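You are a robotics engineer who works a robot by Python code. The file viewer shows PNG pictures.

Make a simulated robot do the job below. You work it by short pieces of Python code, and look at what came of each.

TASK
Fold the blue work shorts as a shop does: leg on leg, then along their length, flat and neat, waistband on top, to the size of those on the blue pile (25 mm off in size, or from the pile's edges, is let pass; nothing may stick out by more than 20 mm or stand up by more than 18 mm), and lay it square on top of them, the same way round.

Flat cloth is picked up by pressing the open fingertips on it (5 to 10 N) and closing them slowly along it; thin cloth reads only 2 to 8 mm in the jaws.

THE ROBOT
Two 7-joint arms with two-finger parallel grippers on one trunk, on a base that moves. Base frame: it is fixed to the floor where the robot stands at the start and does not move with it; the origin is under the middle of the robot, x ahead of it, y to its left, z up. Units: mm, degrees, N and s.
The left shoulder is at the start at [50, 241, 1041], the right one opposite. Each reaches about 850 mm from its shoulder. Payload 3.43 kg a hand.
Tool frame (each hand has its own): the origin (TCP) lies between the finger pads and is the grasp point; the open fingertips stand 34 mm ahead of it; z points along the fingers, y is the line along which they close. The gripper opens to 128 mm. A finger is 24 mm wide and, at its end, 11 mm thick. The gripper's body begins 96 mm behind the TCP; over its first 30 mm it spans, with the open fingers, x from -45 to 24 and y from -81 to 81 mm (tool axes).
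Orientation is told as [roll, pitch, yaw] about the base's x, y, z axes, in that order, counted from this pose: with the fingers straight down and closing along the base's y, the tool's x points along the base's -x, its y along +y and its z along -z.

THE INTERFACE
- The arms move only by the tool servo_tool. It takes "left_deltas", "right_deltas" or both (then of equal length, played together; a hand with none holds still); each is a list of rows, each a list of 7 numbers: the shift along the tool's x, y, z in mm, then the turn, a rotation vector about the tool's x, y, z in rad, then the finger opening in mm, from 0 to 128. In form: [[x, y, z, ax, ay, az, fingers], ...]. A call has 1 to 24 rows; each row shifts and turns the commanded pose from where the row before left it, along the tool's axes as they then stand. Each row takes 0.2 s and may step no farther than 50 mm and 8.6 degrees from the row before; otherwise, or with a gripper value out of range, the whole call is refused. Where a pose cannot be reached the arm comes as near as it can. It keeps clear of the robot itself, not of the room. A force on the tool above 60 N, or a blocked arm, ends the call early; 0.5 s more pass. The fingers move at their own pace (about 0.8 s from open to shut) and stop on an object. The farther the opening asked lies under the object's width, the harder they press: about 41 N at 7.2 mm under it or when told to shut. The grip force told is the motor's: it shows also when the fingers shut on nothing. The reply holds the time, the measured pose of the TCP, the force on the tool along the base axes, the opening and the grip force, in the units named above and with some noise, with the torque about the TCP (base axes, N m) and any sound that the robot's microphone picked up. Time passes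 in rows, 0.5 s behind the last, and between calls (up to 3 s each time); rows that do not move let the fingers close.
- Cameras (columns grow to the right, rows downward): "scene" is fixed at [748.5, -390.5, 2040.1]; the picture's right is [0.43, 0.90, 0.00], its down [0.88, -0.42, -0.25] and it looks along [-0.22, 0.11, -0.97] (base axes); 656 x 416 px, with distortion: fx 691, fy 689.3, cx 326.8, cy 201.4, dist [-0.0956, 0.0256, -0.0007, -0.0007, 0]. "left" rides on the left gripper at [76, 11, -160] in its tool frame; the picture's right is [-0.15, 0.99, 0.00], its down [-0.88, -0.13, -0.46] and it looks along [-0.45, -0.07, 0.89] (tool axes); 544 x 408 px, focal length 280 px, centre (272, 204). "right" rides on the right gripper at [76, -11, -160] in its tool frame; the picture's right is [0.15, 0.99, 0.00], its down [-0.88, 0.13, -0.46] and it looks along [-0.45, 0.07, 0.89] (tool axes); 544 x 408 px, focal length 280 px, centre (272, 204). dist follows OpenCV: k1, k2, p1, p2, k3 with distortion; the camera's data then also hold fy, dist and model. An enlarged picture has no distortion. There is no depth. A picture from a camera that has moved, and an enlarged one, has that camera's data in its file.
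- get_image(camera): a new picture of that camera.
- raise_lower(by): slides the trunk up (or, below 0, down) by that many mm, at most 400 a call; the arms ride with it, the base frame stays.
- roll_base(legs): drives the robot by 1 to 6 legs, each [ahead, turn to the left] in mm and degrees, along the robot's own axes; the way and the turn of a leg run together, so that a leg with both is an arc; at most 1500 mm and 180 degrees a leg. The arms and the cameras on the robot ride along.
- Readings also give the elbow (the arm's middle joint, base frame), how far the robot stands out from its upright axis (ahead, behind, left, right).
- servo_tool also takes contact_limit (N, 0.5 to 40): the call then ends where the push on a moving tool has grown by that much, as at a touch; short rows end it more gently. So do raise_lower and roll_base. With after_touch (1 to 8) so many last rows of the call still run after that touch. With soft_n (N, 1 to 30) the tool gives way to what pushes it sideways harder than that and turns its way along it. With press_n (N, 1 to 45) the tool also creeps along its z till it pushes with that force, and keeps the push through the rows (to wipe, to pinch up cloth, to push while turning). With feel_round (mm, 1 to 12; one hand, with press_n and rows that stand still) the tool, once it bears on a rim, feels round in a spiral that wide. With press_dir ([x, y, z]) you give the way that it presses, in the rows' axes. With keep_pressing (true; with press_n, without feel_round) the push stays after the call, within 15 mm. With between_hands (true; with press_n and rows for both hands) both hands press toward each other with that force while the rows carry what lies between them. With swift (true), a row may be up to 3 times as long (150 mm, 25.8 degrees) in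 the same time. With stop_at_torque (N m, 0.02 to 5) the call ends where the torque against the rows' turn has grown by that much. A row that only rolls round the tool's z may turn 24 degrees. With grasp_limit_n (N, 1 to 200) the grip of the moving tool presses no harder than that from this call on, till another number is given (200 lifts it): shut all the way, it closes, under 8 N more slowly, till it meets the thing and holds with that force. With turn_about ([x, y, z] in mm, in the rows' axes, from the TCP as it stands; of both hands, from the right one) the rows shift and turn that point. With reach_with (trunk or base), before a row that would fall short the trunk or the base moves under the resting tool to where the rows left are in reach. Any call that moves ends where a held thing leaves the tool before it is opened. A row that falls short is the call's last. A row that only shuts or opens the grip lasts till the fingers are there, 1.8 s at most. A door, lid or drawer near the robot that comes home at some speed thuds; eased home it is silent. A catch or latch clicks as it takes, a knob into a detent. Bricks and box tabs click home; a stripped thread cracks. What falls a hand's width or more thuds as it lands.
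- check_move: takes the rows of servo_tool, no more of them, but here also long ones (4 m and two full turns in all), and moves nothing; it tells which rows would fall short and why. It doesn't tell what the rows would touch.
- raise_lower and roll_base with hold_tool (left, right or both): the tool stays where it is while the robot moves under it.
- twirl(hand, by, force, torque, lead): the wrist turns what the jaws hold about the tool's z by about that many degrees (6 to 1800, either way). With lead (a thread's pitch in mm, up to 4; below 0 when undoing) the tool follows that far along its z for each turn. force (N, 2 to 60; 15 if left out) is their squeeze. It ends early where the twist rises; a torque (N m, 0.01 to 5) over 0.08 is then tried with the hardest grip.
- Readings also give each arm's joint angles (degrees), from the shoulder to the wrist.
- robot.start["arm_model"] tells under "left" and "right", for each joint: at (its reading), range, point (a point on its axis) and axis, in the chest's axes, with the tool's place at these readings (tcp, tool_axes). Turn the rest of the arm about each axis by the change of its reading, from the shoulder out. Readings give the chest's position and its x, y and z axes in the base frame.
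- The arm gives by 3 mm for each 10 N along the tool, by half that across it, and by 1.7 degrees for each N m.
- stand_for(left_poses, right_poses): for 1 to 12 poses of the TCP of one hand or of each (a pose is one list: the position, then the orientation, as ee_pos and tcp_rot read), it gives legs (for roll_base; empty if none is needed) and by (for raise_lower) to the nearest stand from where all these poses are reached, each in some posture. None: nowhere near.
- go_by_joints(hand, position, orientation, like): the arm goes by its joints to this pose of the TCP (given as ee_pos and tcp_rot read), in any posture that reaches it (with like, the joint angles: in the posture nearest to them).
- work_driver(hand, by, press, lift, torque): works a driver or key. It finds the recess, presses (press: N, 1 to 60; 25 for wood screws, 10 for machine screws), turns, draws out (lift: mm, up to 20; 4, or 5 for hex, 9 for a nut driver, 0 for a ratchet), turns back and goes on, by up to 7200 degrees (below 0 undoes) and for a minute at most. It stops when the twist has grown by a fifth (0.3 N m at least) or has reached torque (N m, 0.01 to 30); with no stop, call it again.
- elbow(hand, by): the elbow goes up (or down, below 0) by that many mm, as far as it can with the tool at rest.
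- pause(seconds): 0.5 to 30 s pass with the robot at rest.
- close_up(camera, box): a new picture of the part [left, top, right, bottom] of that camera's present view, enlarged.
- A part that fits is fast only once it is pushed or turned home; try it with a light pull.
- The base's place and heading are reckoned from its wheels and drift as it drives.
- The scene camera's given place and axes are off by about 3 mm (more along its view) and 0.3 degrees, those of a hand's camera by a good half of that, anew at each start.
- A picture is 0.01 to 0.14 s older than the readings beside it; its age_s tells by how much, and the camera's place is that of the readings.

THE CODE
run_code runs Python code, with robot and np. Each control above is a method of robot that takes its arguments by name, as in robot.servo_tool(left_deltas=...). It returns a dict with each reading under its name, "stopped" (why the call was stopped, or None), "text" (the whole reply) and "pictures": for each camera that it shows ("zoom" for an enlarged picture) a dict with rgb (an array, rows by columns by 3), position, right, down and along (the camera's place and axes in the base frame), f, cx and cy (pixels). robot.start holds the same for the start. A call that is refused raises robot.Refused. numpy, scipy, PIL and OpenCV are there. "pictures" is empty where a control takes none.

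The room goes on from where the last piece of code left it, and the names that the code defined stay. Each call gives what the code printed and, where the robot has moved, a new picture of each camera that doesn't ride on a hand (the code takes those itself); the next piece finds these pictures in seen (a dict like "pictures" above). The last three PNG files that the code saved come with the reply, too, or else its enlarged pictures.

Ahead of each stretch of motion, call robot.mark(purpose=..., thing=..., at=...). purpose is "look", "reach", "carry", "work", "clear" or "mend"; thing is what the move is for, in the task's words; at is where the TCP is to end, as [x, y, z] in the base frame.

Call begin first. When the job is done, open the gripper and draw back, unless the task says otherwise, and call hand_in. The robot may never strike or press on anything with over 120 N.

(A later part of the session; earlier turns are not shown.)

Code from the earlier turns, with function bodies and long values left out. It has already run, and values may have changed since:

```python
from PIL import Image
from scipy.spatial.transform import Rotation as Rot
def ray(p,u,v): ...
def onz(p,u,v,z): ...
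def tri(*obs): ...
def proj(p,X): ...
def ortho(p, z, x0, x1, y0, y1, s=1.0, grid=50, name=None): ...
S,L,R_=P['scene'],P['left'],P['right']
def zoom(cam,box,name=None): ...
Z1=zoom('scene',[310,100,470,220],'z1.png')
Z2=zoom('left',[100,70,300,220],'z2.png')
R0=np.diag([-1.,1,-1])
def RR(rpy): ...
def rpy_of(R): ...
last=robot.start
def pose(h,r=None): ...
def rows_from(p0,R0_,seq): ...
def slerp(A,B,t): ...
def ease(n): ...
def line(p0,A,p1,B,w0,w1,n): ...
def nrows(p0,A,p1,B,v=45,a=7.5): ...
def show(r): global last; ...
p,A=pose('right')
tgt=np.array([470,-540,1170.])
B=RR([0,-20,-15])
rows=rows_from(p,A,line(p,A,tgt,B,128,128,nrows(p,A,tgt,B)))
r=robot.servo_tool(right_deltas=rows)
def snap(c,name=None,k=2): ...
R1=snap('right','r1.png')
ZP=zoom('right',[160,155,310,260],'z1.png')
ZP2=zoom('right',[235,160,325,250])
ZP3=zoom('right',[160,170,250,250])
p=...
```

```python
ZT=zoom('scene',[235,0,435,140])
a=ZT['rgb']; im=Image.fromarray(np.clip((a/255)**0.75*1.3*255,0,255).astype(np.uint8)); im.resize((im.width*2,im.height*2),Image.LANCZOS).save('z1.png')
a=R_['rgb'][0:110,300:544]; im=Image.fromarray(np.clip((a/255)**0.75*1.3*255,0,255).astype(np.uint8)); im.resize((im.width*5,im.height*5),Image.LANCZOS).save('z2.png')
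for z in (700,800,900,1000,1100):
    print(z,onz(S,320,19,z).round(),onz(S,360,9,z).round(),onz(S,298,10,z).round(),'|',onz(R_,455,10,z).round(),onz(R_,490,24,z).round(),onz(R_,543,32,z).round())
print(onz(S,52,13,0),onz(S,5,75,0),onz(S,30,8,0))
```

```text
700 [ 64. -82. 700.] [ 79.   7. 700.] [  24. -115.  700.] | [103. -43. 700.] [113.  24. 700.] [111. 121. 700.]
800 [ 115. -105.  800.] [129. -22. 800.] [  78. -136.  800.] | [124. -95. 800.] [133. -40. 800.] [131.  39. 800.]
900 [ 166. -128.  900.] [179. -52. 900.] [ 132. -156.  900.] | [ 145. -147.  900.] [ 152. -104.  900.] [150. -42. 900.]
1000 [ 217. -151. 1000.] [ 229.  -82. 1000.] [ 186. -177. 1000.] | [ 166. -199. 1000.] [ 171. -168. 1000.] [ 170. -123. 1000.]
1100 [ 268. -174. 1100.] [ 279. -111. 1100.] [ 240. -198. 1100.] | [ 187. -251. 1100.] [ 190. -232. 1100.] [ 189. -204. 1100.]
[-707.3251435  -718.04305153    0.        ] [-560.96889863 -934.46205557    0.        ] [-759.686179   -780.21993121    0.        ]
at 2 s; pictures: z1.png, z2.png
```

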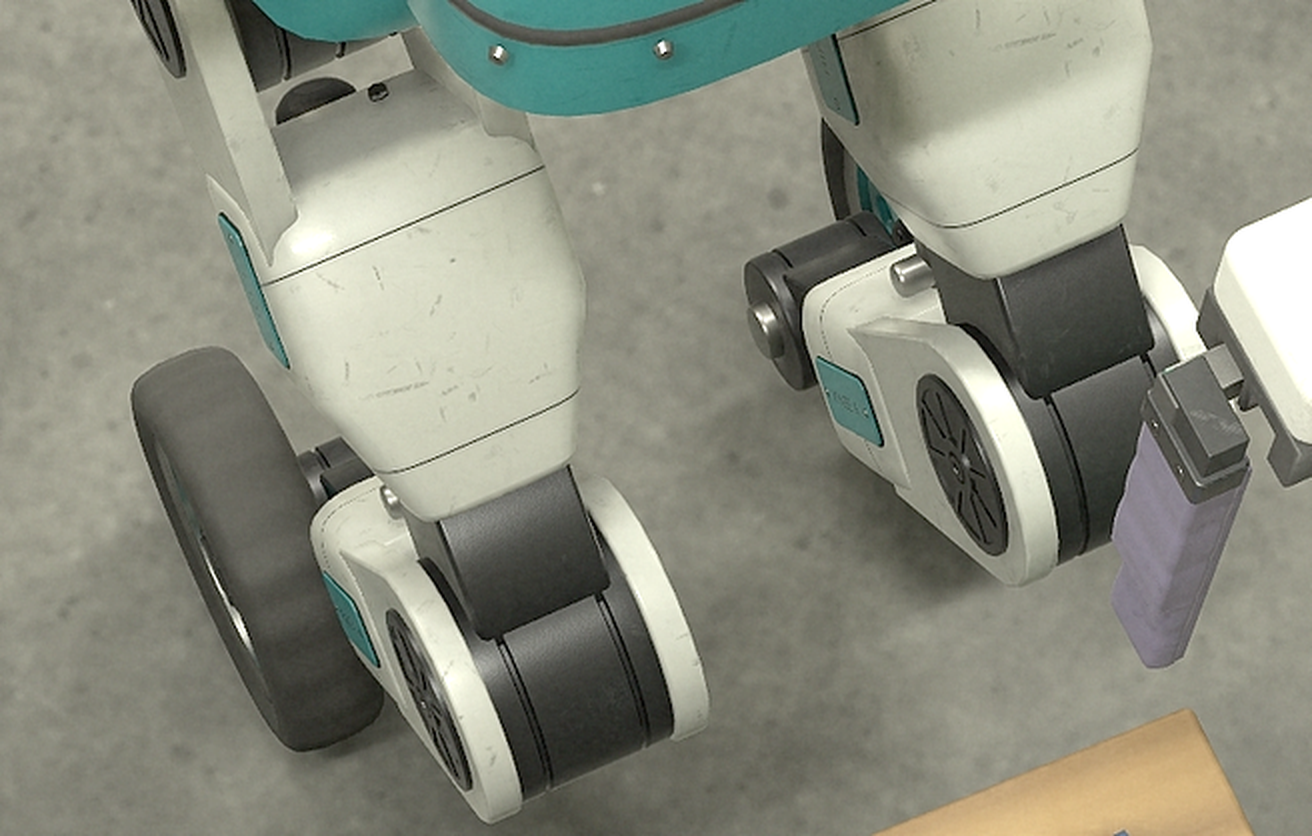

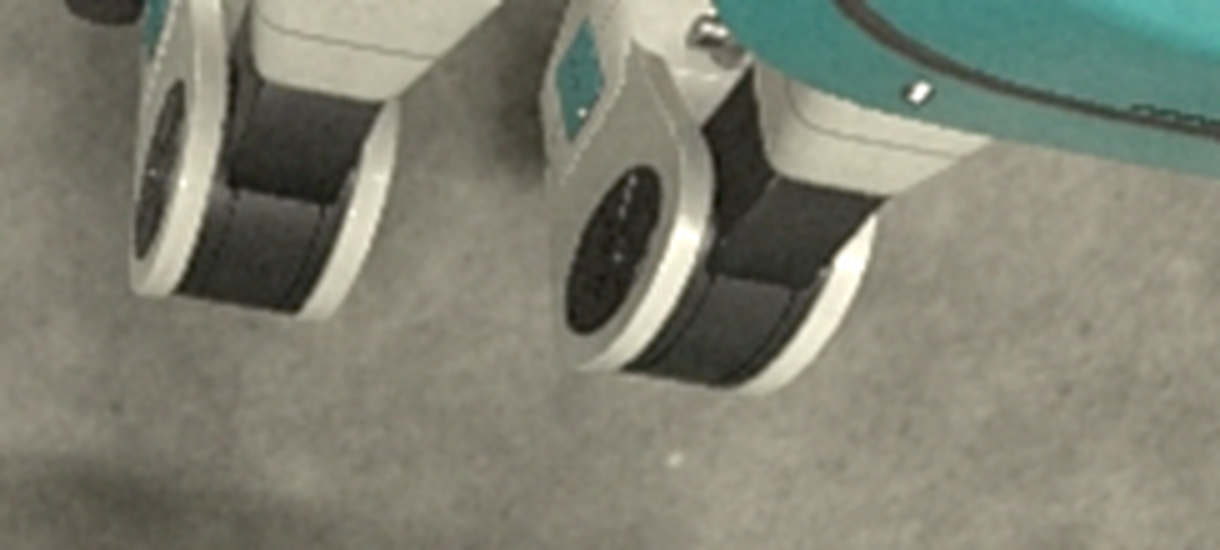

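```python
from scipy.optimize import least_squares
AM=robot.start['arm_model']
def fk(h,q):
    m=AM[h]; R=np.eye(3); t=np.zeros(3); pts=[]
    for i in range(7):
        a=np.array(m['axis'][i]); a=a/np.linalg.norm(a); p=np.array(m['point'][i])
        pts.append(R@p+t)
        Ri=Rot.from_rotvec(a*np.radians(q[i]-m['at'][i])).as_matrix()
        t=t+R@(p-Ri@p); R=R@Ri
    return R@np.array(m['tcp'])+t, R@np.array(m['tool_axes']).T, np.array(pts)
def chest(b): # b=(x,y,heading,z)
    return np.array([b[0],b[1],b[3]]),Rot.from_euler('z',b[2],degrees=True).as_matrix()
def ik(h,p,R,b,q0=None,tries=6,marg=3):
    c,C=chest(b); pl=C.T@(np.array(p)-c); Rl=C.T@R
    rg=np.array(AM[h]['range']); lo,hi=rg[:,0]+marg,rg[:,1]-marg
    best=None; rs=np.random.RandomState(0)
    for k in range(tries):
        s=np.clip(q0,lo+.1,hi-.1) if (q0 is not None and k==0) else lo+(hi-lo)*rs.rand(7)
        ref=s.copy()
        def f(q):
            a,A,_=fk(h,q); return np.r_[a-pl,300*Rot.from_matrix(Rl.T@A).as_rotvec(),0.003*(q-ref)]
        o=least_squares(f,s,bounds=(lo,hi),max_nfev=60)
        e=np.linalg.norm(o.fun[:6])
        if best is None or e<best[0]: best=(e,o.x)
        if e<0.5: break
    return round(best[0],1),best[1].round(0),(C@fk(h,best[1])[2][3]+c).round()
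print(fk('right',last['right_joint angles'])[0]+[0,0,1040.8],rpy_of(fk('right',last['right_joint angles'])[1]))
def tiltR(t,yaw=0,spin=180):
    # fingers tilted forward by t toward heading yaw; spin about the fingers (180: camera on the far/upper side)
    return Rot.from_euler('z',yaw,degrees=True).as_matrix()@Rot.from_euler('y',-t,degrees=True).as_matrix()@Rot.from_euler('z',spin,degrees=True).as_matrix()@R0
def tcp_from_tip(tip,R): return np.array(tip,float)-34*R[:,2]
for b in [(205,-330,-2.5,1041),(205,-330,-2.5,1000),(200,-330,-10,1041)]:
  for t in (35,40,45,50):
    R=tiltR(t,-2.5)
    print(b,t,'L',ik('left',tcp_from_tip([1040,-110,822],R),R,b,tries=3),'R',ik('right',tcp_from_tip([910,-525,822],tiltR(t-25,-2.5)),tiltR(t-25,-2.5),b,tries=3))
```

```text
[ 469.83111962 -541.49692878 1168.97369034] [  0.1753412  -19.67261749 -15.0723244 ]
(205, -330, -2.5, 1041) 35 L (np.float64(7.2), array([  87.,    4.,  -46.,    8., -135.,   57.,    2.]), array([ 576.,  -97., 1041.])) R (np.float64(8.7), array([ 94.,  -3., -82.,   8., -99.,  84.,  11.]), array([ 553., -548., 1064.]))
(205, -330, -2.5, 1041) 40 L (np.float64(0.0), array([  82.,   13.,  -60.,   28., -127.,   57.,   13.]), array([ 571.,  -49., 1008.])) R (np.float64(0.0), array([  88.,    6.,  -68.,   30., -115.,   85.,   22.]), array([ 554., -603., 1040.]))
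(205, -330, -2.5, 1041) 45 L (np.float64(0.0), array([  75.,   18.,  -53.,   42., -137.,   56.,   19.]), array([561., -23., 976.])) R (np.float64(0.0), array([  82.,   12.,  -60.,   46., -125.,   87.,   28.]), array([ 547., -635., 1010.]))
(205, -330, -2.5, 1041) 50 L (np.float64(0.0), array([  70.,   21.,  -51.,   50., -143.,   53.,   24.]), array([551.,  -6., 954.])) R (np.float64(0.0), array([  78.,   16.,  -59.,   57., -129.,   85.,   33.]), array([ 539., -656.,  990.]))
(205, -330, -2.5, 1000) 35 L (np.float64(8.4), array([  92.,    4.,  -55.,    8., -126.,   60.,    2.]), array([ 575.,  -97., 1021.])) R (np.float64(12.2), array([ 98.,  -3., -85.,   8., -96.,  87.,  11.]), array([ 551., -548., 1043.]))
(205, -330, -2.5, 1000) 40 L (np.float64(0.0), array([  86.,   13.,  -62.,   28., -124.,   60.,   13.]), array([573., -50., 990.])) R (np.float64(0.0), array([  93.,    4.,  -68.,   26., -114.,   88.,   19.]), array([ 554., -592., 1024.]))
(205, -330, -2.5, 1000) 45 L (np.float64(0.0), array([  80.,   19.,  -57.,   42., -133.,   59.,   20.]), array([565., -19., 960.])) R (np.float64(0.0), array([  88.,   12.,  -63.,   44., -121.,   89.,   27.]), array([ 549., -632.,  997.]))
(205, -330, -2.5, 1000) 50 L (np.float64(0.0), array([  74.,   22.,  -51.,   51., -141.,   57.,   23.]), array([556.,  -5., 932.])) R (np.float64(0.0), array([  82.,   15.,  -56.,   56., -129.,   89.,   31.]), array([ 544., -651.,  969.]))
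(200, -330, -10, 1041) 35 L (np.float64(0.0), array([  81.,   25.,  -58.,   35., -126.,   65.,   15.]), array([ 594.,  -39., 1007.])) R (np.float64(38.0), array([ 94., -11., -88.,   8., -93.,  80.,  11.]), array([ 516., -551., 1062.]))
(200, -330, -10, 1041) 40 L (np.float64(0.0), array([  75.,   29.,  -54.,   47., -133.,   63.,   20.]), array([583., -14., 981.])) R (np.float64(19.9), array([ 94., -11., -88.,   8., -94.,  77.,  11.]), array([ 516., -550., 1060.]))
(200, -330, -10, 1041) 45 L (np.float64(0.0), array([  71.,   33.,  -54.,   55., -136.,   59.,   26.]), array([573.,   6., 966.])) R (np.float64(1.9), array([  93.,  -11.,  -82.,    8., -101.,   74.,   12.]), array([ 516., -548., 1058.]))
(200, -330, -10, 1041) 50 L (np.float64(0.0), array([  66.,   35.,  -49.,   62., -143.,   57.,   29.]), array([562.,  17., 944.])) R (np.float64(0.0), array([  86.,    1.,  -69.,   37., -120.,   76.,   26.]), array([ 515., -619., 1027.]))
at 2 s; pictures: none, as the robot has not moved
```

```python
robot.mark(purpose="reach",thing="blue work shorts",at=[640,-340,1056])
r=robot.roll_base(legs=[[0,-73.8],[229,0],[150*np.radians(71.5),71.5]]); show(r)
R2=snap('right','r1.png'); L2=snap('left','l1.png')
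```

```text
t 10.2 stopped None
left [649.8, -351.5, 1056.3] [0.0, 0.0, -2.1] F [0.2, 0.2, 0.2] w 127.9 g 0.1 J [130.9, 3.7, -103.1, 67.7, -48.7, 97.3, -118.1] E [507.0, -92.0, 1241.0]
right [659.8, -880.8, 1169.5] [0.2, -19.9, -17.1] F [-0.4, 1.0, -1.5] w 127.9 g 0.1 J [-24.7, 128.8, 48.3, 52.8, -71.6, 103.2, -172.9] E [341.0, -801.0, 1222.0]
base [209.0, -321.2, -2.2] chest [210.2, -323.0, 1040.8] trunk [-212.0, 189.0] out [510.0, 280.0, 310.0, 620.0]
at 10 s; pictures: scene, r1.png, l1.png
```

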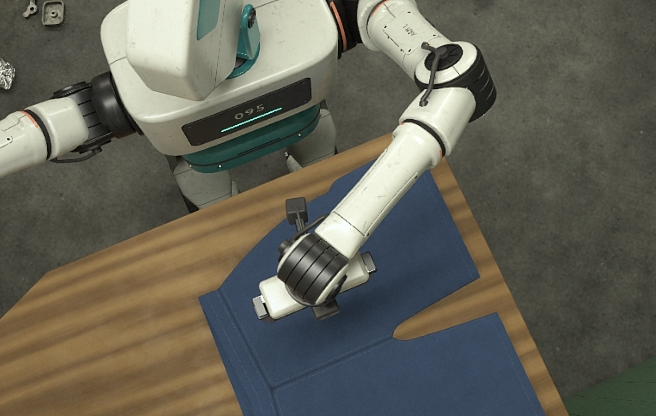

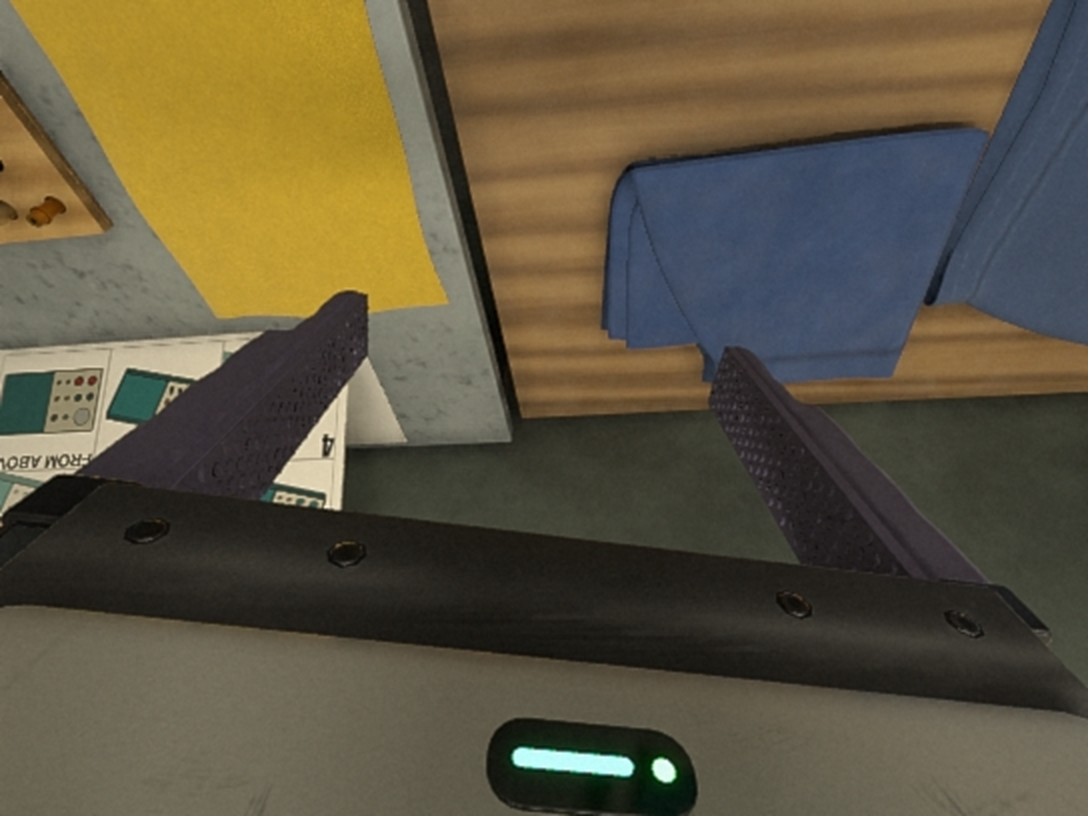

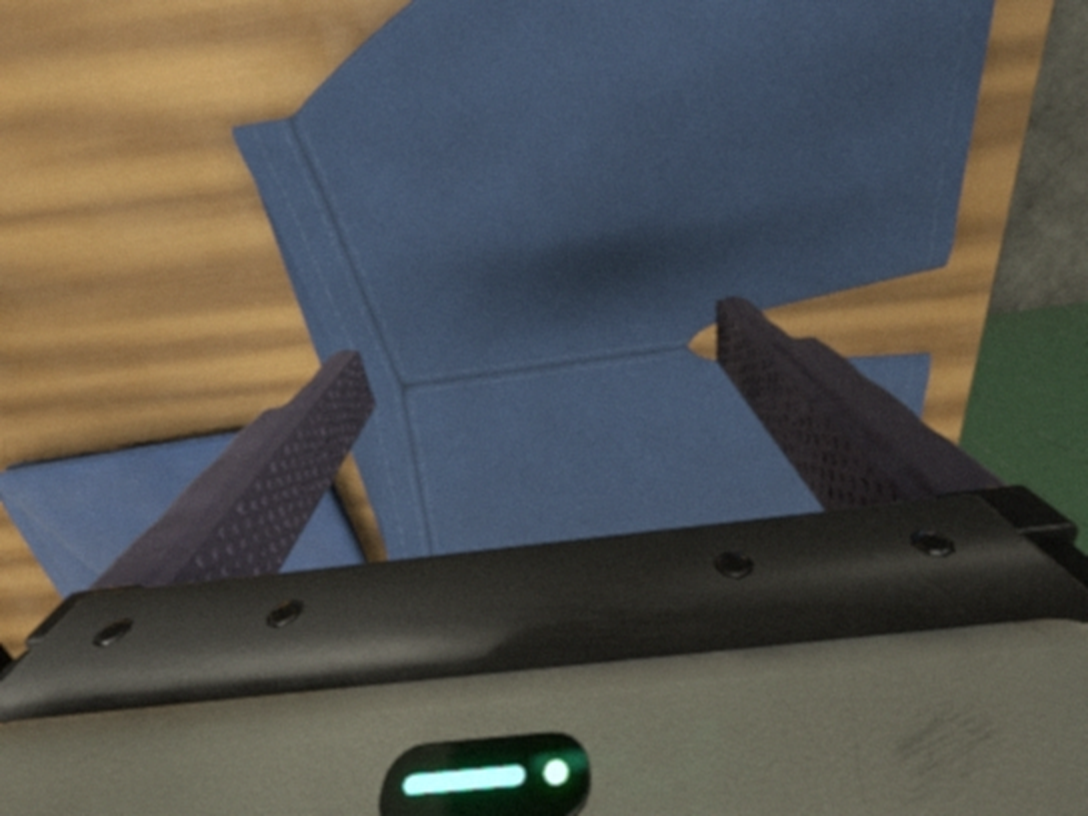

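```python
def save(p,n,k=2,g=1.4):
    a=np.clip((p['rgb']/255)**0.8*g*255,0,255).astype(np.uint8)
    im=Image.fromarray(a); im.resize((im.width*k,im.height*k),Image.LANCZOS).save(n)
ZQ=zoom('right',[290,45,510,210]); save(ZQ,'z1.png')
ZQ2=zoom('right',[290,70,400,200]); save(ZQ2,'z2.png')
ZQ3=zoom('right',[420,50,544,200]); save(ZQ3,'z3.png')
```

```text
at 10 s; pictures: z1.png, z2.png, z3.png
```

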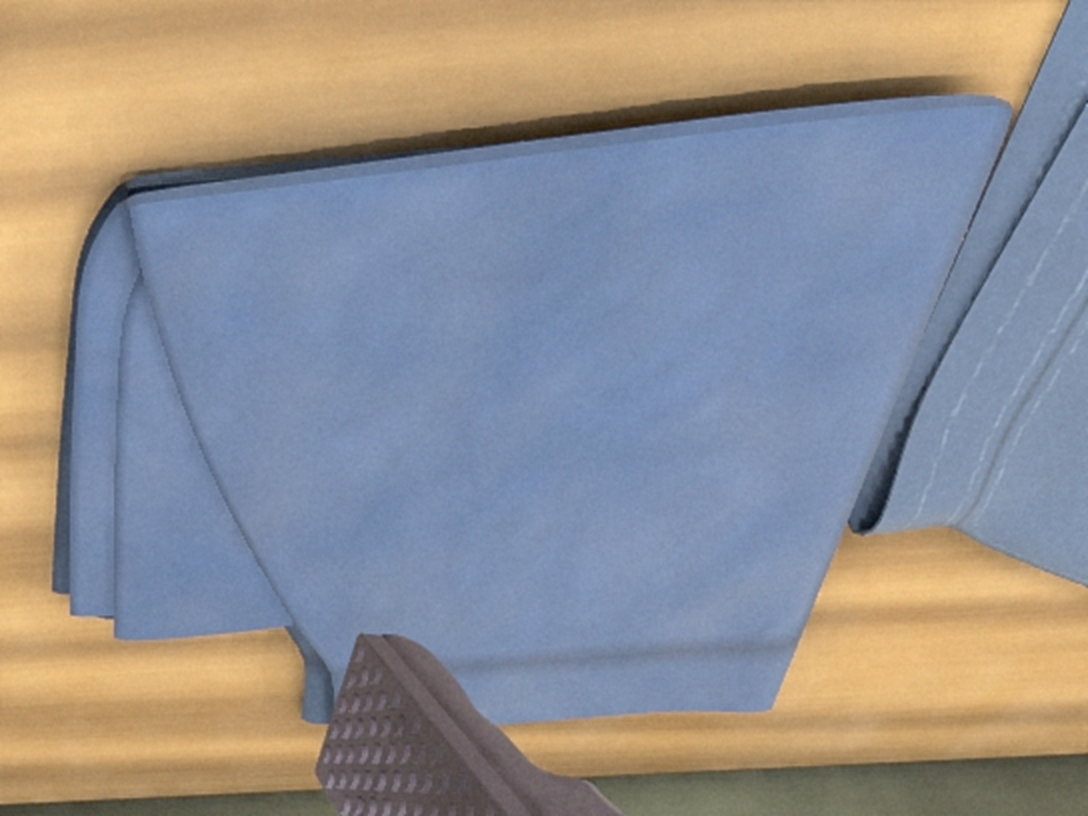

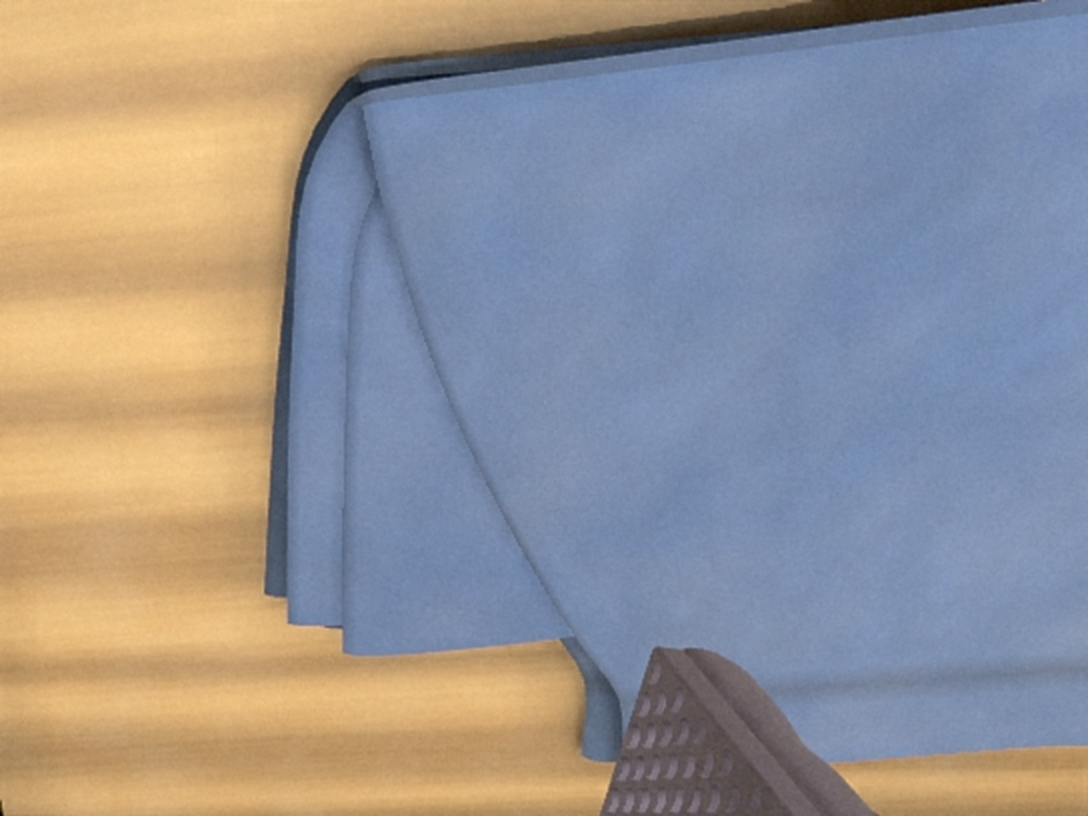

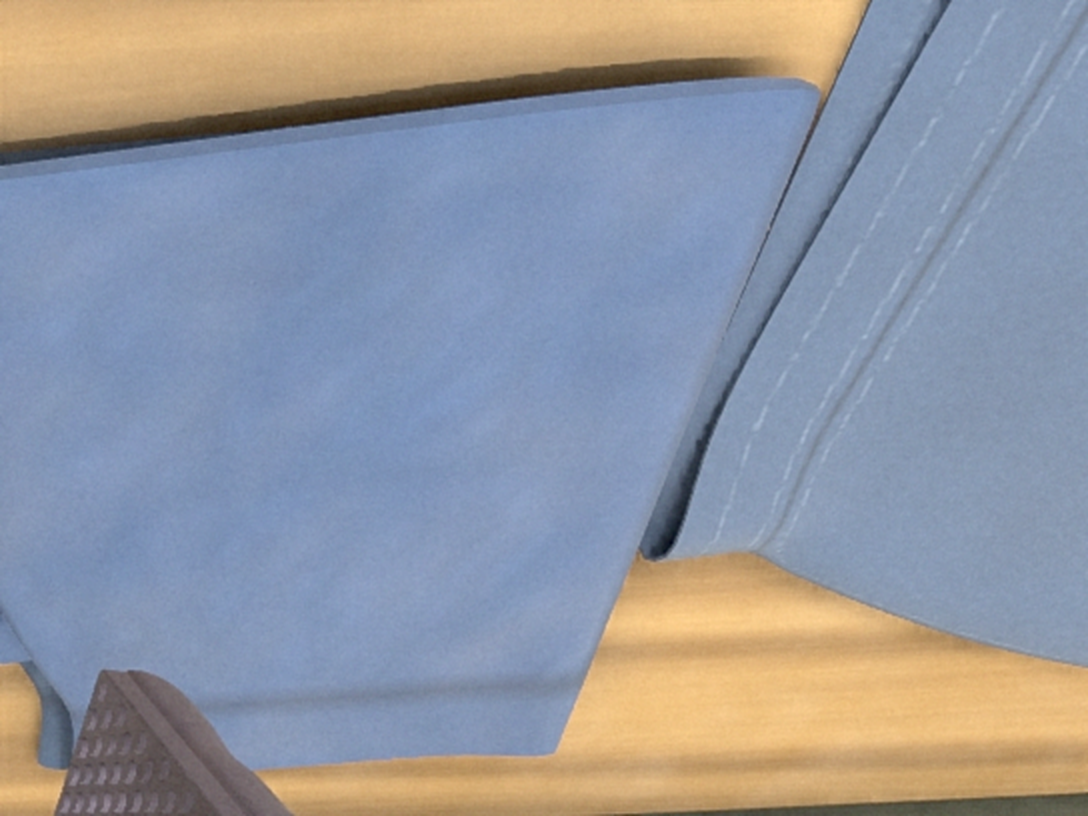

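```python
def h2(p,u,v): return (p,(u+0.5)/2-0.5,(v+0.5)/2-0.5)
feats={'crotch':[(S,785,672),(R1,860,314),(L2,688,346)],
'junction':[(S,546,776),(R1,641,322),(L2,406,386)],
'waistcorner':[(S,398,596),(R1,579,139),(L2,233,129)],
'near inner hem':[(S,959,553),(L2,948,265)],
'far inner hem':[(S,996,625),(R1,1033,333),(L2,931,353)]}
for k,v in feats.items():
    print(k,[onz(*h2(*o),815)[:2].round(1).tolist() for o in v], tri(*[h2(*o) for o in v if o[0] is not L2]) if len(v)>2 else '')
print('far waist',tri(h2(ZP,980,507),h2(ZQ,862,533)), onz(*h2(ZP,980,507),818),onz(*h2(ZQ,862,533),818))
print('table far right',onz(*h2(R1,318,500),812),onz(*h2(R2,523,418),812))
print('pile far left',tri(h2(ZP,955,671),h2(ZQ,772,709)))
print('pile near left',tri(h2(ZP,890,166),h2(ZQ,1008,106)))
print('pile band line left',tri(h2(ZP,946,611),h2(ZQ,800,636)))
print('pile top hem corner',tri(h2(ZP,198,575),h2(ZQ,116,638)))
print('pile 2nd hem corner',tri(h2(ZP,143,549),h2(ZQ,71,614)))
print('pile near right',tri(h2(L2,6,469),h2(ZQ,130,200)))
a=ortho(ZQ,838,680,1080,-950,-500,2.0,name='o1.png')
a=ortho(ZP,838,680,1080,-950,-500,2.0,name='o2.png')
```

```text
crotch [[734.6, -257.0], [731.9, -262.6], [743.6, -257.9]] (array([ 735.4, -258.1,  809.8]), [1.9, 1.9])
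junction [[725.9, -482.9], [723.3, -485.3], [736.9, -478.6]] (array([ 726. , -484.1,  811.3]), [1.0, 1.0])
waistcorner [[527.9, -537.4], [528.7, -536.5], [542.3, -534.4]] (array([ 528.1, -536.8,  816.6]), [0.4, 0.4])
near inner hem [[708.0, -68.9], [715.8, -72.3]] 
far inner hem [[779.3, -69.5], [772.1, -81.7], [783.1, -75.6]] (array([781.1, -68.8, 803.6]), [2.7, 2.7])
far waist (array([ 925.9, -550.2,  814.8]), [3.8, 3.8]) [ 916.48677125 -551.05581583  818.        ] [ 927.92033786 -549.25299623  818.        ]
table far right [1036.92159994 -989.09512298  812.        ] [1056.13941749 -989.30920203  812.        ]
pile far left (array([1011.4, -565.7,  827.4]), [3.7, 3.7])
pile near left (array([ 750.9, -566.3,  825.1]), [4.6, 4.6])
pile band line left (array([ 968.3, -566.3,  828.9]), [2.7, 2.7])
pile top hem corner (array([ 935.4, -852.7,  826. ]), [5.0, 5.0])
pile 2nd hem corner (array([ 922.8, -871.3,  822.2]), [4.9, 4.9])
pile near right (array([ 750.6, -835.8,  816.1]), [1.1, 1.1])
at 10 s; pictures: o1.png, o2.png
```

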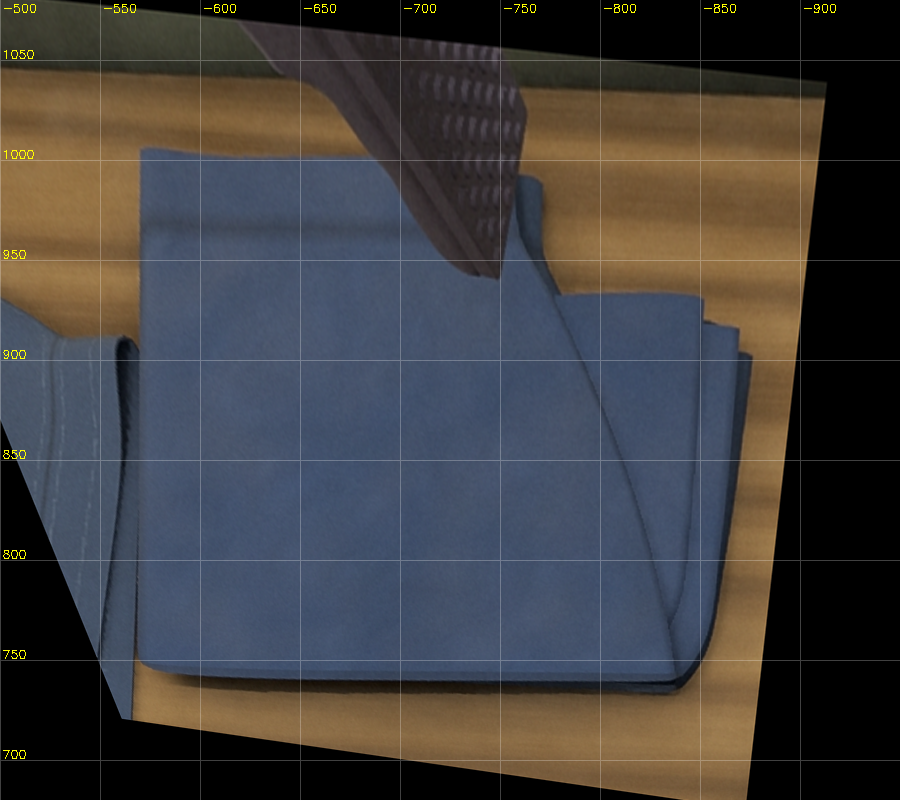

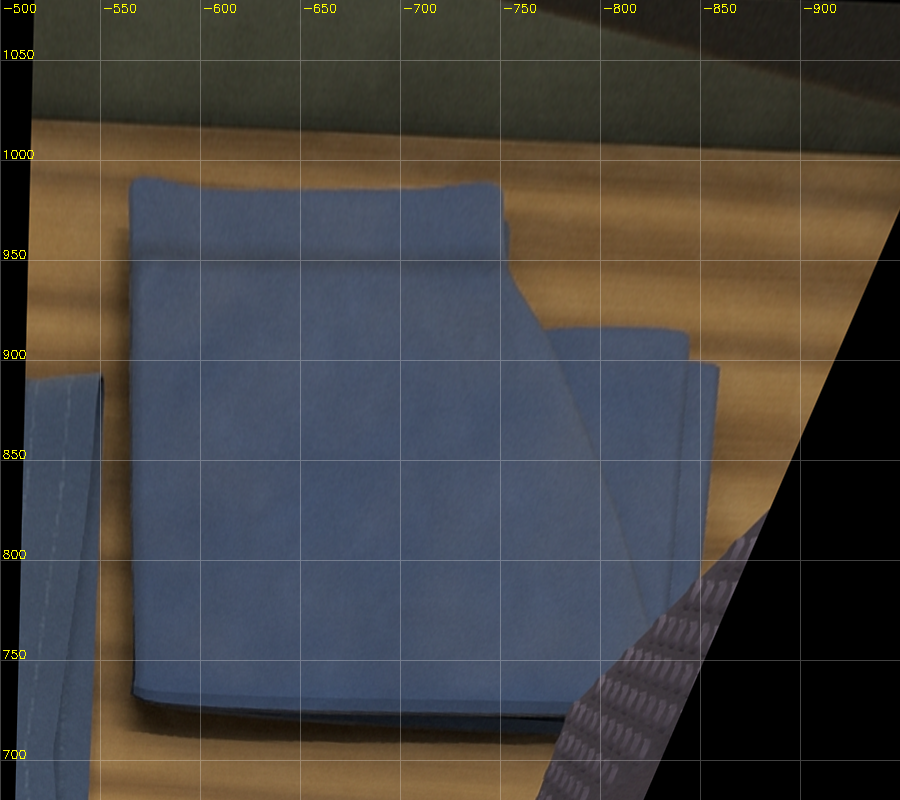

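```python
def bnow(r=None):
    r=r or last; c=r['chest position']; return (c[0],c[1],r['robot x, y, heading'][2],c[2])
b=bnow()
def Rz(a): return Rot.from_euler('z',a,degrees=True).as_matrix()
def Ry(a): return Rot.from_euler('y',a,degrees=True).as_matrix()
def Rx(a): return Rot.from_euler('x',a,degrees=True).as_matrix()
GL=tiltR(42,-2); GR=tiltR(20,-2)
tipL=np.array([1049,-106,821.]); tipR=np.array([916,-520,818.])
print(ik('left',tcp_from_tip(tipL,GL),GL,b,q0=[82,13,-60,28,-127,57,13]),ik('right',tcp_from_tip(tipR,GR),GR,b,q0=[88,6,-68,30,-115,85,22]))
preL=tcp_from_tip(tipL,GL)-50*GL[:,2]+[0,0,25]; preR=tcp_from_tip(tipR,GR)-50*GR[:,2]+[0,0,25]
print(preL,preR)
pL,AL=pose('left'); pR,AR=pose('right')
n=24; tt=np.arange(1,n+1)/n; ss=0.85*tt+0.15*(3*tt**2-2*tt**3); se=ease(n)
seqL=[(pL*(1-e)+preL*e+[0,0,40*np.sin(np.pi*e)],tiltR(42*e,-2,180*s),128+(46-128)*e) for s,e in zip(ss,se)]
seqR=[(pR*(1-e)+preR*e+[0,0,40*np.sin(np.pi*e)],tiltR(20,-17+15*s,-180*s),128+(46-128)*e) for s,e in zip(ss,se)]
rl=rows_from(pL,AL,seqL); rr=rows_from(pR,AR,seqR)
print(max(np.degrees(np.linalg.norm(r[3:6])) for r in rl),max(np.degrees(np.linalg.norm(r[3:6])) for r in rr))
print(robot.check_move(left_deltas=rl,right_deltas=rr)['text'])
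# release poses
for t in (40,50,60):
    EL=tiltR(t,-92,90); ER=tiltR(t,88,-90)
    print(t,rpy_of(EL).round(),rpy_of(ER).round(),ik('left',tcp_from_tip([450,-105,828],EL),EL,b,tries=4),ik('right',tcp_from_tip([555,-490,828],ER),ER,b,tries=4))
```

```text
(np.float64(0.0), array([  81.,   14.,  -61.,   30., -129.,   55.,   16.]), array([ 575.,  -39., 1003.])) (np.float64(0.0), array([  85.,   14.,  -68.,   47., -118.,   84.,   29.]), array([ 553., -637., 1020.]))
[ 992.82726883 -104.038405    908.42416534] [ 887.28780931 -518.99734821  921.93418015]
8.34894827708833 7.431088232604041
right hand would fall short: row 18, 19, 20, 21, 22, 23, 24 (row 18: joint 1, 2 at its end (1 is at the shoulder); short by 19.0 mm and 5.0 degrees; another posture of the arm reaches the last pose; with reach_with the robot looks for a place from which the rows are in reach)
40 [-40.  -0.  -2.] [40.  0. -2.] (np.float64(0.4), array([ -20.,   51.,   40.,  141.,  -69.,  103., -138.]), array([231., 167., 861.])) (np.float64(0.0), array([  36.,   67.,  -29.,  126.,  -73.,   78., -132.]), array([ 331., -850.,  945.]))
50 [-50.  -0.  -2.] [50.  0. -2.] (np.float64(0.0), array([ -21.,   43.,   41.,  136.,  -66.,  106., -145.]), array([213., 138., 831.])) (np.float64(0.0), array([  19.,   67.,  -16.,  123.,  -67.,   74., -143.]), array([ 301., -850.,  926.]))
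60 [-60.   0.  -2.] [60. -0. -2.] (np.float64(0.0), array([ -20.,   35.,   42.,  130.,  -64.,  109., -150.]), array([205., 105., 803.])) (np.float64(0.0), array([   7.,   61.,   -5.,  119.,  -63.,   74., -152.]), array([ 278., -837.,  892.]))
at 10 s; pictures: scene
```

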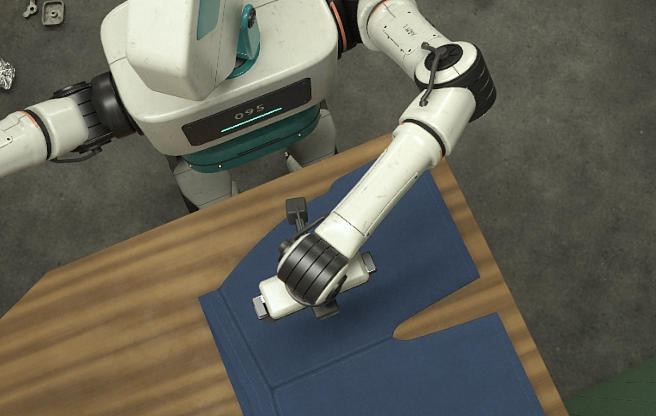

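```python
e,qR,_=ik('right',preR,GR,b,q0=[88,6,-68,30,-115,85,22]); print(e,qR)
c,C=chest(b); q0=np.array(last['right_joint angles'])
for t in np.linspace(0,1,11):
    p,R,pts=fk('right',q0*(1-t)+qR*t); print(round(t,1),(C@p+c).round(),(C@R[:,2]).round(2),(C@pts[3]+c).round())
```

```text
0.0 [  91.   16.  -67.   51. -115.   92.   31.]
0.0 [ 659. -882. 1170.] [ 0.33 -0.1  -0.94] [ 340. -802. 1222.]
0.1 [ 592. -980. 1131.] [ 0.34 -0.09 -0.93] [ 291. -837. 1187.]
0.2 [  542. -1040.  1056.] [ 0.34 -0.03 -0.94] [ 260. -862. 1135.]
0.3 [  526. -1057.   960.] [ 0.33  0.08 -0.94] [ 253. -875. 1075.]
0.4 [  546. -1035.   867.] [ 0.3   0.2  -0.93] [ 270. -875. 1017.]
0.5 [ 599. -978.  796.] [ 0.25  0.31 -0.91] [ 309. -863.  970.]
0.6 [ 669. -897.  758.] [ 0.19  0.38 -0.91] [ 364. -838.  943.]
0.7 [ 743. -803.  757.] [ 0.14  0.38 -0.92] [ 424. -803.  939.]
0.8 [ 808. -704.  789.] [ 0.13  0.3  -0.95] [ 482. -757.  959.]
0.9 [ 856. -608.  846.] [ 0.19  0.16 -0.97] [ 526. -704. 1000.]
1.0 [ 886. -520.  922.] [ 0.33 -0.02 -0.94] [ 551. -645. 1054.]
at 10 s; pictures: none, as the robot has not moved
```

```python
mid=np.array([810,-600,1050.])
e,qm,_=ik('right',mid,GR,b,q0=qR); print(e,qm)
robot.mark(purpose="reach",thing="blue work shorts",at=preR.tolist())
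r=robot.go_by_joints(hand='right',position=mid.tolist(),orientation=rpy_of(GR).tolist(),like=qm.tolist()); show(r)
pL,AL=pose('left'); pR,AR=pose('right')
seqL=[(pL*(1-e)+preL*e+[0,0,40*np.sin(np.pi*e)],tiltR(42*e,-2,180*s),128+(46-128)*e) for s,e in zip(ss,se)]
seqR=line(pR,AR,preR,GR,128,46,24)
rl=rows_from(pL,AL,seqL); rr=rows_from(pR,AR,seqR)
print(robot.check_move(left_deltas=rl,right_deltas=rr)['text'])
R3=snap('right','r1.png')
```

```text
0.0 [ 101.   31.  -61.   66. -108.  108.   31.]
t 15.2 stopped None
left [650.2, -351.2, 1056.2] [0.0, 0.0, -2.1] F [0.2, 0.1, -0.5] w 127.9 g 0.1 J [130.9, 3.7, -103.0, 67.7, -48.8, 97.4, -118.1] E [507.0, -92.0, 1240.0]
right [810.2, -599.8, 1049.8] [0.1, 20.1, 178.1] F [-0.3, 0.0, 0.0] w 127.9 g 0.1 J [100.8, 31.0, -61.5, 66.8, -107.5, 108.1, 30.8] E [514.0, -720.0, 1101.0]
base [209.2, -321.1, -2.2] chest [210.5, -322.9, 1040.6] trunk [-212.0, 189.0] out [640.0, 280.0, 310.0, 460.0]
every row is in reach
at 15 s; pictures: scene, r1.png
```

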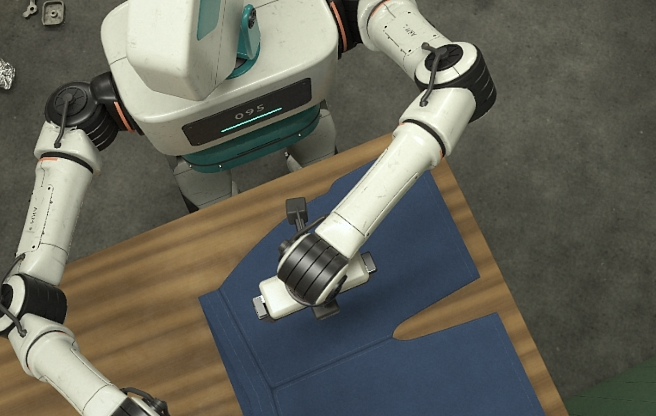

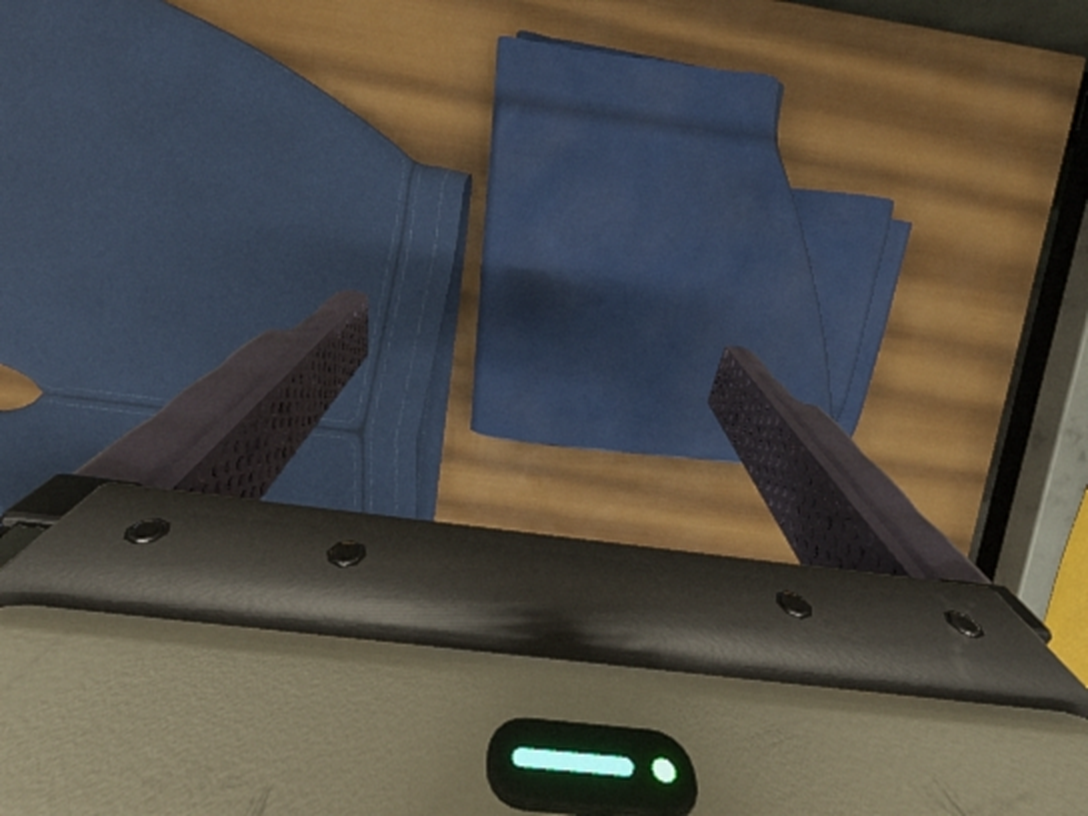

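```python
print('pile far left',tri(h2(R3,499,38),h2(ZQ,772,709)))
print('pile near left',tri(h2(R3,472,428),h2(ZQ,1008,106)))
print('top hem',tri(h2(R3,893,201),h2(ZQ,116,638)))
print('2nd hem',tri(h2(R3,911,224),h2(ZQ,71,614)))
print('far waist',tri(h2(R3,469,175),h2(ZQ,862,533)))
print('junction',tri(h2(R3,362,431),h2(L2,406,386)),'crotch',tri(h2(R3,43,394),h2(L2,688,346)))
print('table far right',tri(h2(R3,1085,58),h2(R2,523,418)))
robot.mark(purpose="reach",thing="blue work shorts",at=preL.tolist())
r=robot.servo_tool(left_deltas=rl,right_deltas=rr); show(r)
R4=snap('right','r1.png'); L4=snap('left','l1.png')
```

```text
pile far left (array([1024.5, -558.3,  820.1]), [0.4, 0.4])
pile near left (array([ 757.3, -563. ,  823.1]), [1.6, 1.6])
top hem (array([ 952.2, -851.7,  816.2]), [1.9, 1.9])
2nd hem (array([ 938.8, -870.8,  812.5]), [1.8, 1.8])
far waist (array([ 936.3, -544.3,  809. ]), [1.2, 1.2])
junction (array([ 743.4, -482. ,  802.1]), [1.8, 1.8]) crotch (array([ 749.5, -254.6,  804.4]), [1.7, 1.7])
table far right (array([1078.9, -995.8,  793.8]), [2.4, 2.4])
t 20.7 stopped None
left [992.1, -104.4, 907.6] [-0.1, 41.8, 177.9] F [1.6, -1.2, 1.8] w 46.1 g 0.1 J [108.6, 21.6, -125.2, 51.3, -80.0, 42.7, 32.5] E [555.0, 5.0, 1123.0]
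right [886.6, -519.1, 921.5] [0.1, 19.9, 178.1] F [2.0, -0.2, -1.8] w 46.1 g 0.0 J [92.6, 17.1, -71.5, 51.7, -111.1, 89.9, 31.8] E [550.0, -650.0, 1061.0]
base [209.2, -321.1, -2.2] chest [210.6, -322.8, 1040.7] trunk [-212.0, 189.0] out [800.0, 280.0, 410.0, 380.0]
at 21 s; pictures: scene, r1.png, l1.png
```

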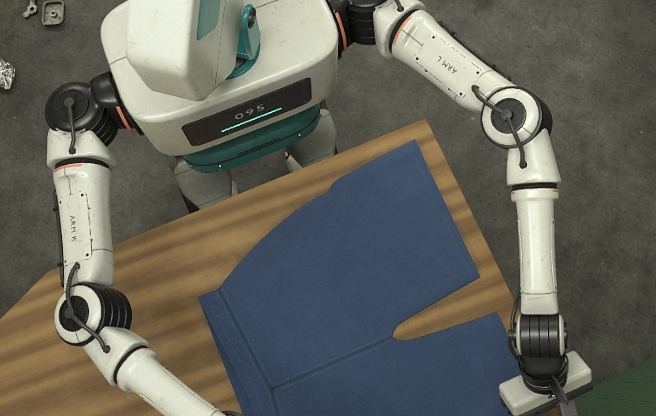

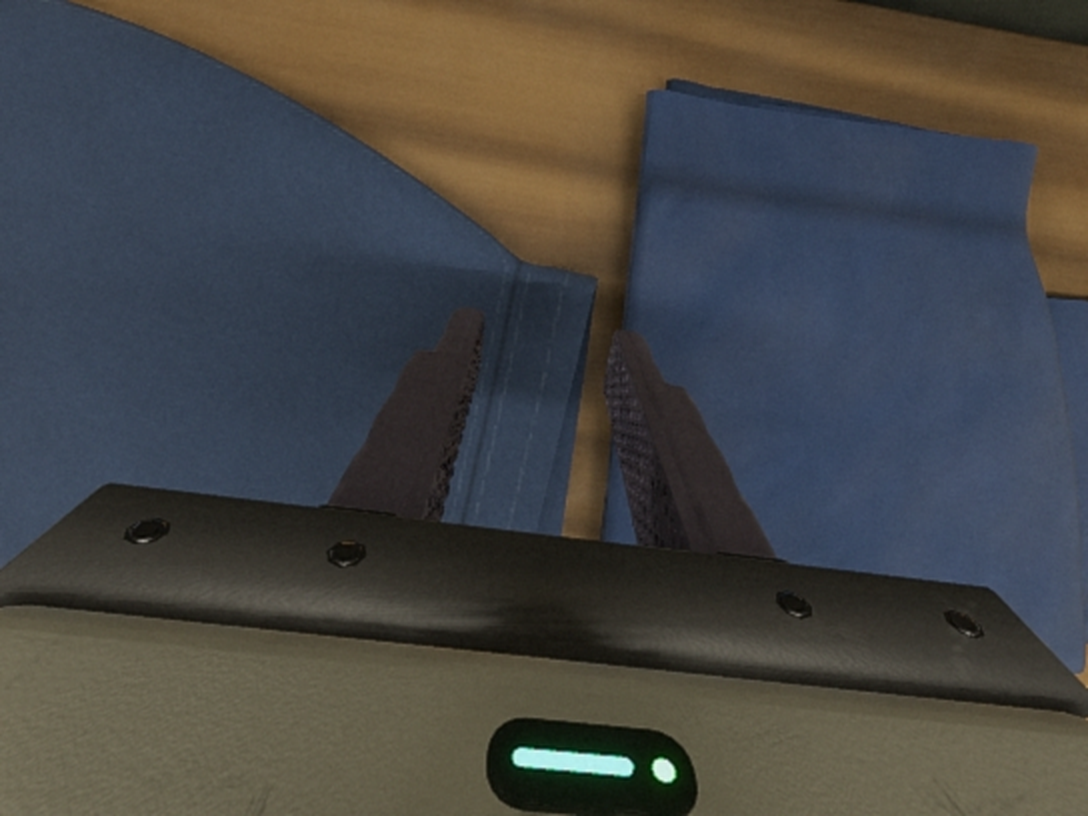

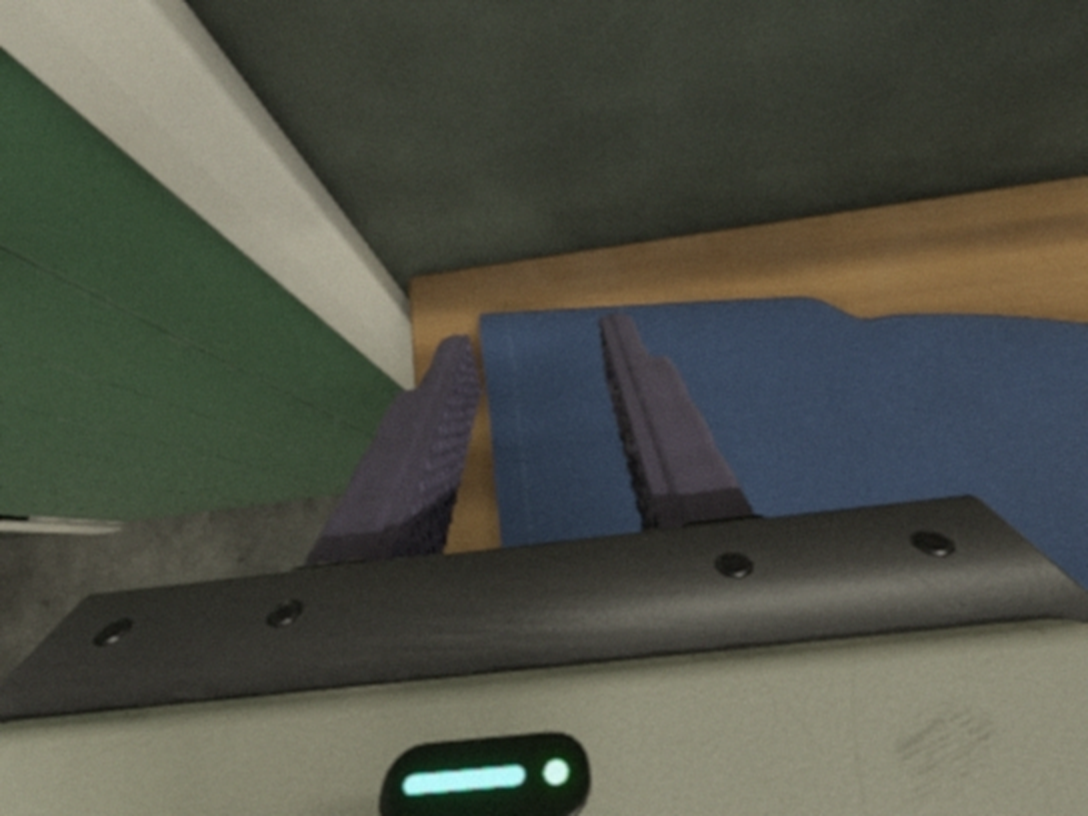

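```python
ZL4=zoom('left',[190,120,330,225]); save(ZL4,'z1.png')
ZR4=zoom('right',[225,100,345,200]); save(ZR4,'z2.png')
obs={'crotch':[(S,785,672),(R1,860,314),(L2,688,346),(R3,43,394)],
'junction':[(S,546,776),(R1,641,322),(L2,406,386),(R3,362,431)],
'nwaist':[(S,398,596),(R1,579,139),(L2,233,129),(R_,287,462)],
'nwaistseam':[(S,440,578),(R1,629,132),(L2,294,118),(R_,330,452)],
'nih':[(S,959,553),(L2,948,265)],
'fih':[(S,996,625),(R1,1033,333),(L2,931,353)],
'nhem':[(Z1,826.5,277.5),(Z2,764.5,280.5)],
'tcorner':[(Z1,902.5,132.5),(Z2,904.5,122.5),(R_,858,392)],
'fhem':[(R1,931,487),(L4,480,316)],
'tfl':[(R1,946,495),(L4,410,279)],
'fwaist':[(ZP,980,507),(ZQ,862,533),(R3,469,175),(R4,596,279)],
'fwaistseam':[(ZP2,817,546),(ZQ3,761,551),(R3,414,162),(R4,522,262)],
'tfr':[(R1,318,500),(R2,523,418),(R3,1085,58)],
'pfl':[(ZP,955,671),(ZQ,772,709),(R3,499,38),(R4,648,92)],
'pfr':[(ZP,486,680),(R3,781,78),(R4,1036,146)],
'pnl':[(ZP,890,166),(ZQ,1008,106),(R3,472,428)],
'pnr':[(L2,6,469),(ZQ,130,200)],
'ph1':[(ZP,198,575),(ZQ,116,638),(R3,893,201)],
'ph2':[(ZP,143,549),(ZQ,71,614),(R3,911,224)]}
info={}
for p in (S,Z1): info[id(p)]=('s',0)
for p in (L,Z2): info[id(p)]=('l',1)
for p in (R_,R1,ZP,ZP2): info[id(p)]=('r',1)
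for p in (L2,L4): info[id(p)]=('l',2)
for p in (R2,ZQ,ZQ3,R3,R4): info[id(p)]=('r',2)
def corr(p,e):
    q=dict(p); M=np.stack([p['right'],p['down'],p['along']],1)
    M2=M@Rot.from_rotvec(np.radians(e[3:6])).as_matrix()
    q['position']=np.array(p['position'])+M@e[:3]; q['right'],q['down'],q['along']=M2.T
    return q
def drift(X,d): # odometry-2 -> true
    c=np.array([210,-323,0.]); return Rz(d[2])@(X-c)+c+[d[0],d[1],0]
names=list(obs); X0=np.array([tri(*[h2(*o) for o in obs[k]])[0] for k in names])
flat=['crotch','junction','nih','fih','nhem','fhem']; tab=['tcorner','tfl','tfr']
def res(x):
    E={'s':x[0:6],'l':x[6:12],'r':x[12:18]}; d=x[18:21]; zt=x[21]; X=x[22:].reshape(-1,3); out=[]
    for k,Xi in zip(names,X):
        for o in obs[k]:
            p,u,v=h2(*o); cam,ep=info[id(p)]
            Y=drift(Xi,d) if ep<2 else Xi
            uv,dep=proj(corr(p,E[cam]),Y)
            sig=0.7+p['f']/dep[0]*0.8
            out+=list((uv[0]-[u,v])/sig)
        if k in flat: out.append((Xi[2]-zt-4)/2)
        if k in tab: out.append((Xi[2]-zt)/1.5)
    out+=list(E['s']/[3,3,5,.3,.3,.3])+list(E['l']/[2,2,2,.18,.18,.18])+list(E['r']/[2,2,2,.18,.18,.18])+list(d/[15,15,1.5])
    return np.array(out)
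o=least_squares(res,np.r_[np.zeros(21),802,X0.ravel()],loss='soft_l1')
x=o.x; print(o.cost,len(o.fun)); print(x[:18].reshape(3,6).round(2),x[18:22].round(2))
PT={k:v for k,v in zip(names,x[22:].reshape(-1,3))}
for k in names: print(k,PT[k].round(1))
ECAM={'scene':x[0:6],'left':x[6:12],'right':x[12:18]}; DR2=x[18:21]
```

```text
16.39263016435989 148
[[ 0.55  1.01  3.34 -0.29  0.1   0.04]
 [ 0.63  0.79 -0.1  -0.06  0.08 -0.06]
 [ 0.11  1.66  0.23 -0.05  0.02  0.06]] [-7.6000e+00  2.8300e+00 -6.0000e-01  8.0056e+02]
crotch [ 749.1 -254.2  805.1]
junction [ 742.8 -481.6  804.7]
nwaist [ 543.9 -535.5  811.9]
nwaistseam [ 543.7 -496.8  803.2]
nih [720.1 -64.6 804.8]
fih [791.  -66.  803.9]
nhem [440.1 -55.7 806.4]
tcorner [408.  -15.1 799.4]
fhem [1069.9  -70.8  805.3]
tfl [1101.6  -34.2  800.5]
fwaist [ 933.5 -546.2  815.2]
fwaistseam [ 938.2 -506.8  810.6]
tfr [1074.1 -993.6  800.3]
pfl [1019.6 -560.5  826.9]
pfr [1019.1 -751.9  825.3]
pnl [ 756.3 -564.2  828.1]
pnr [ 753.4 -835.5  816.4]
ph1 [ 949.2 -850.7  821.8]
ph2 [ 936.  -869.5  818.3]
at 21 s; pictures: z1.png, z2.png
```

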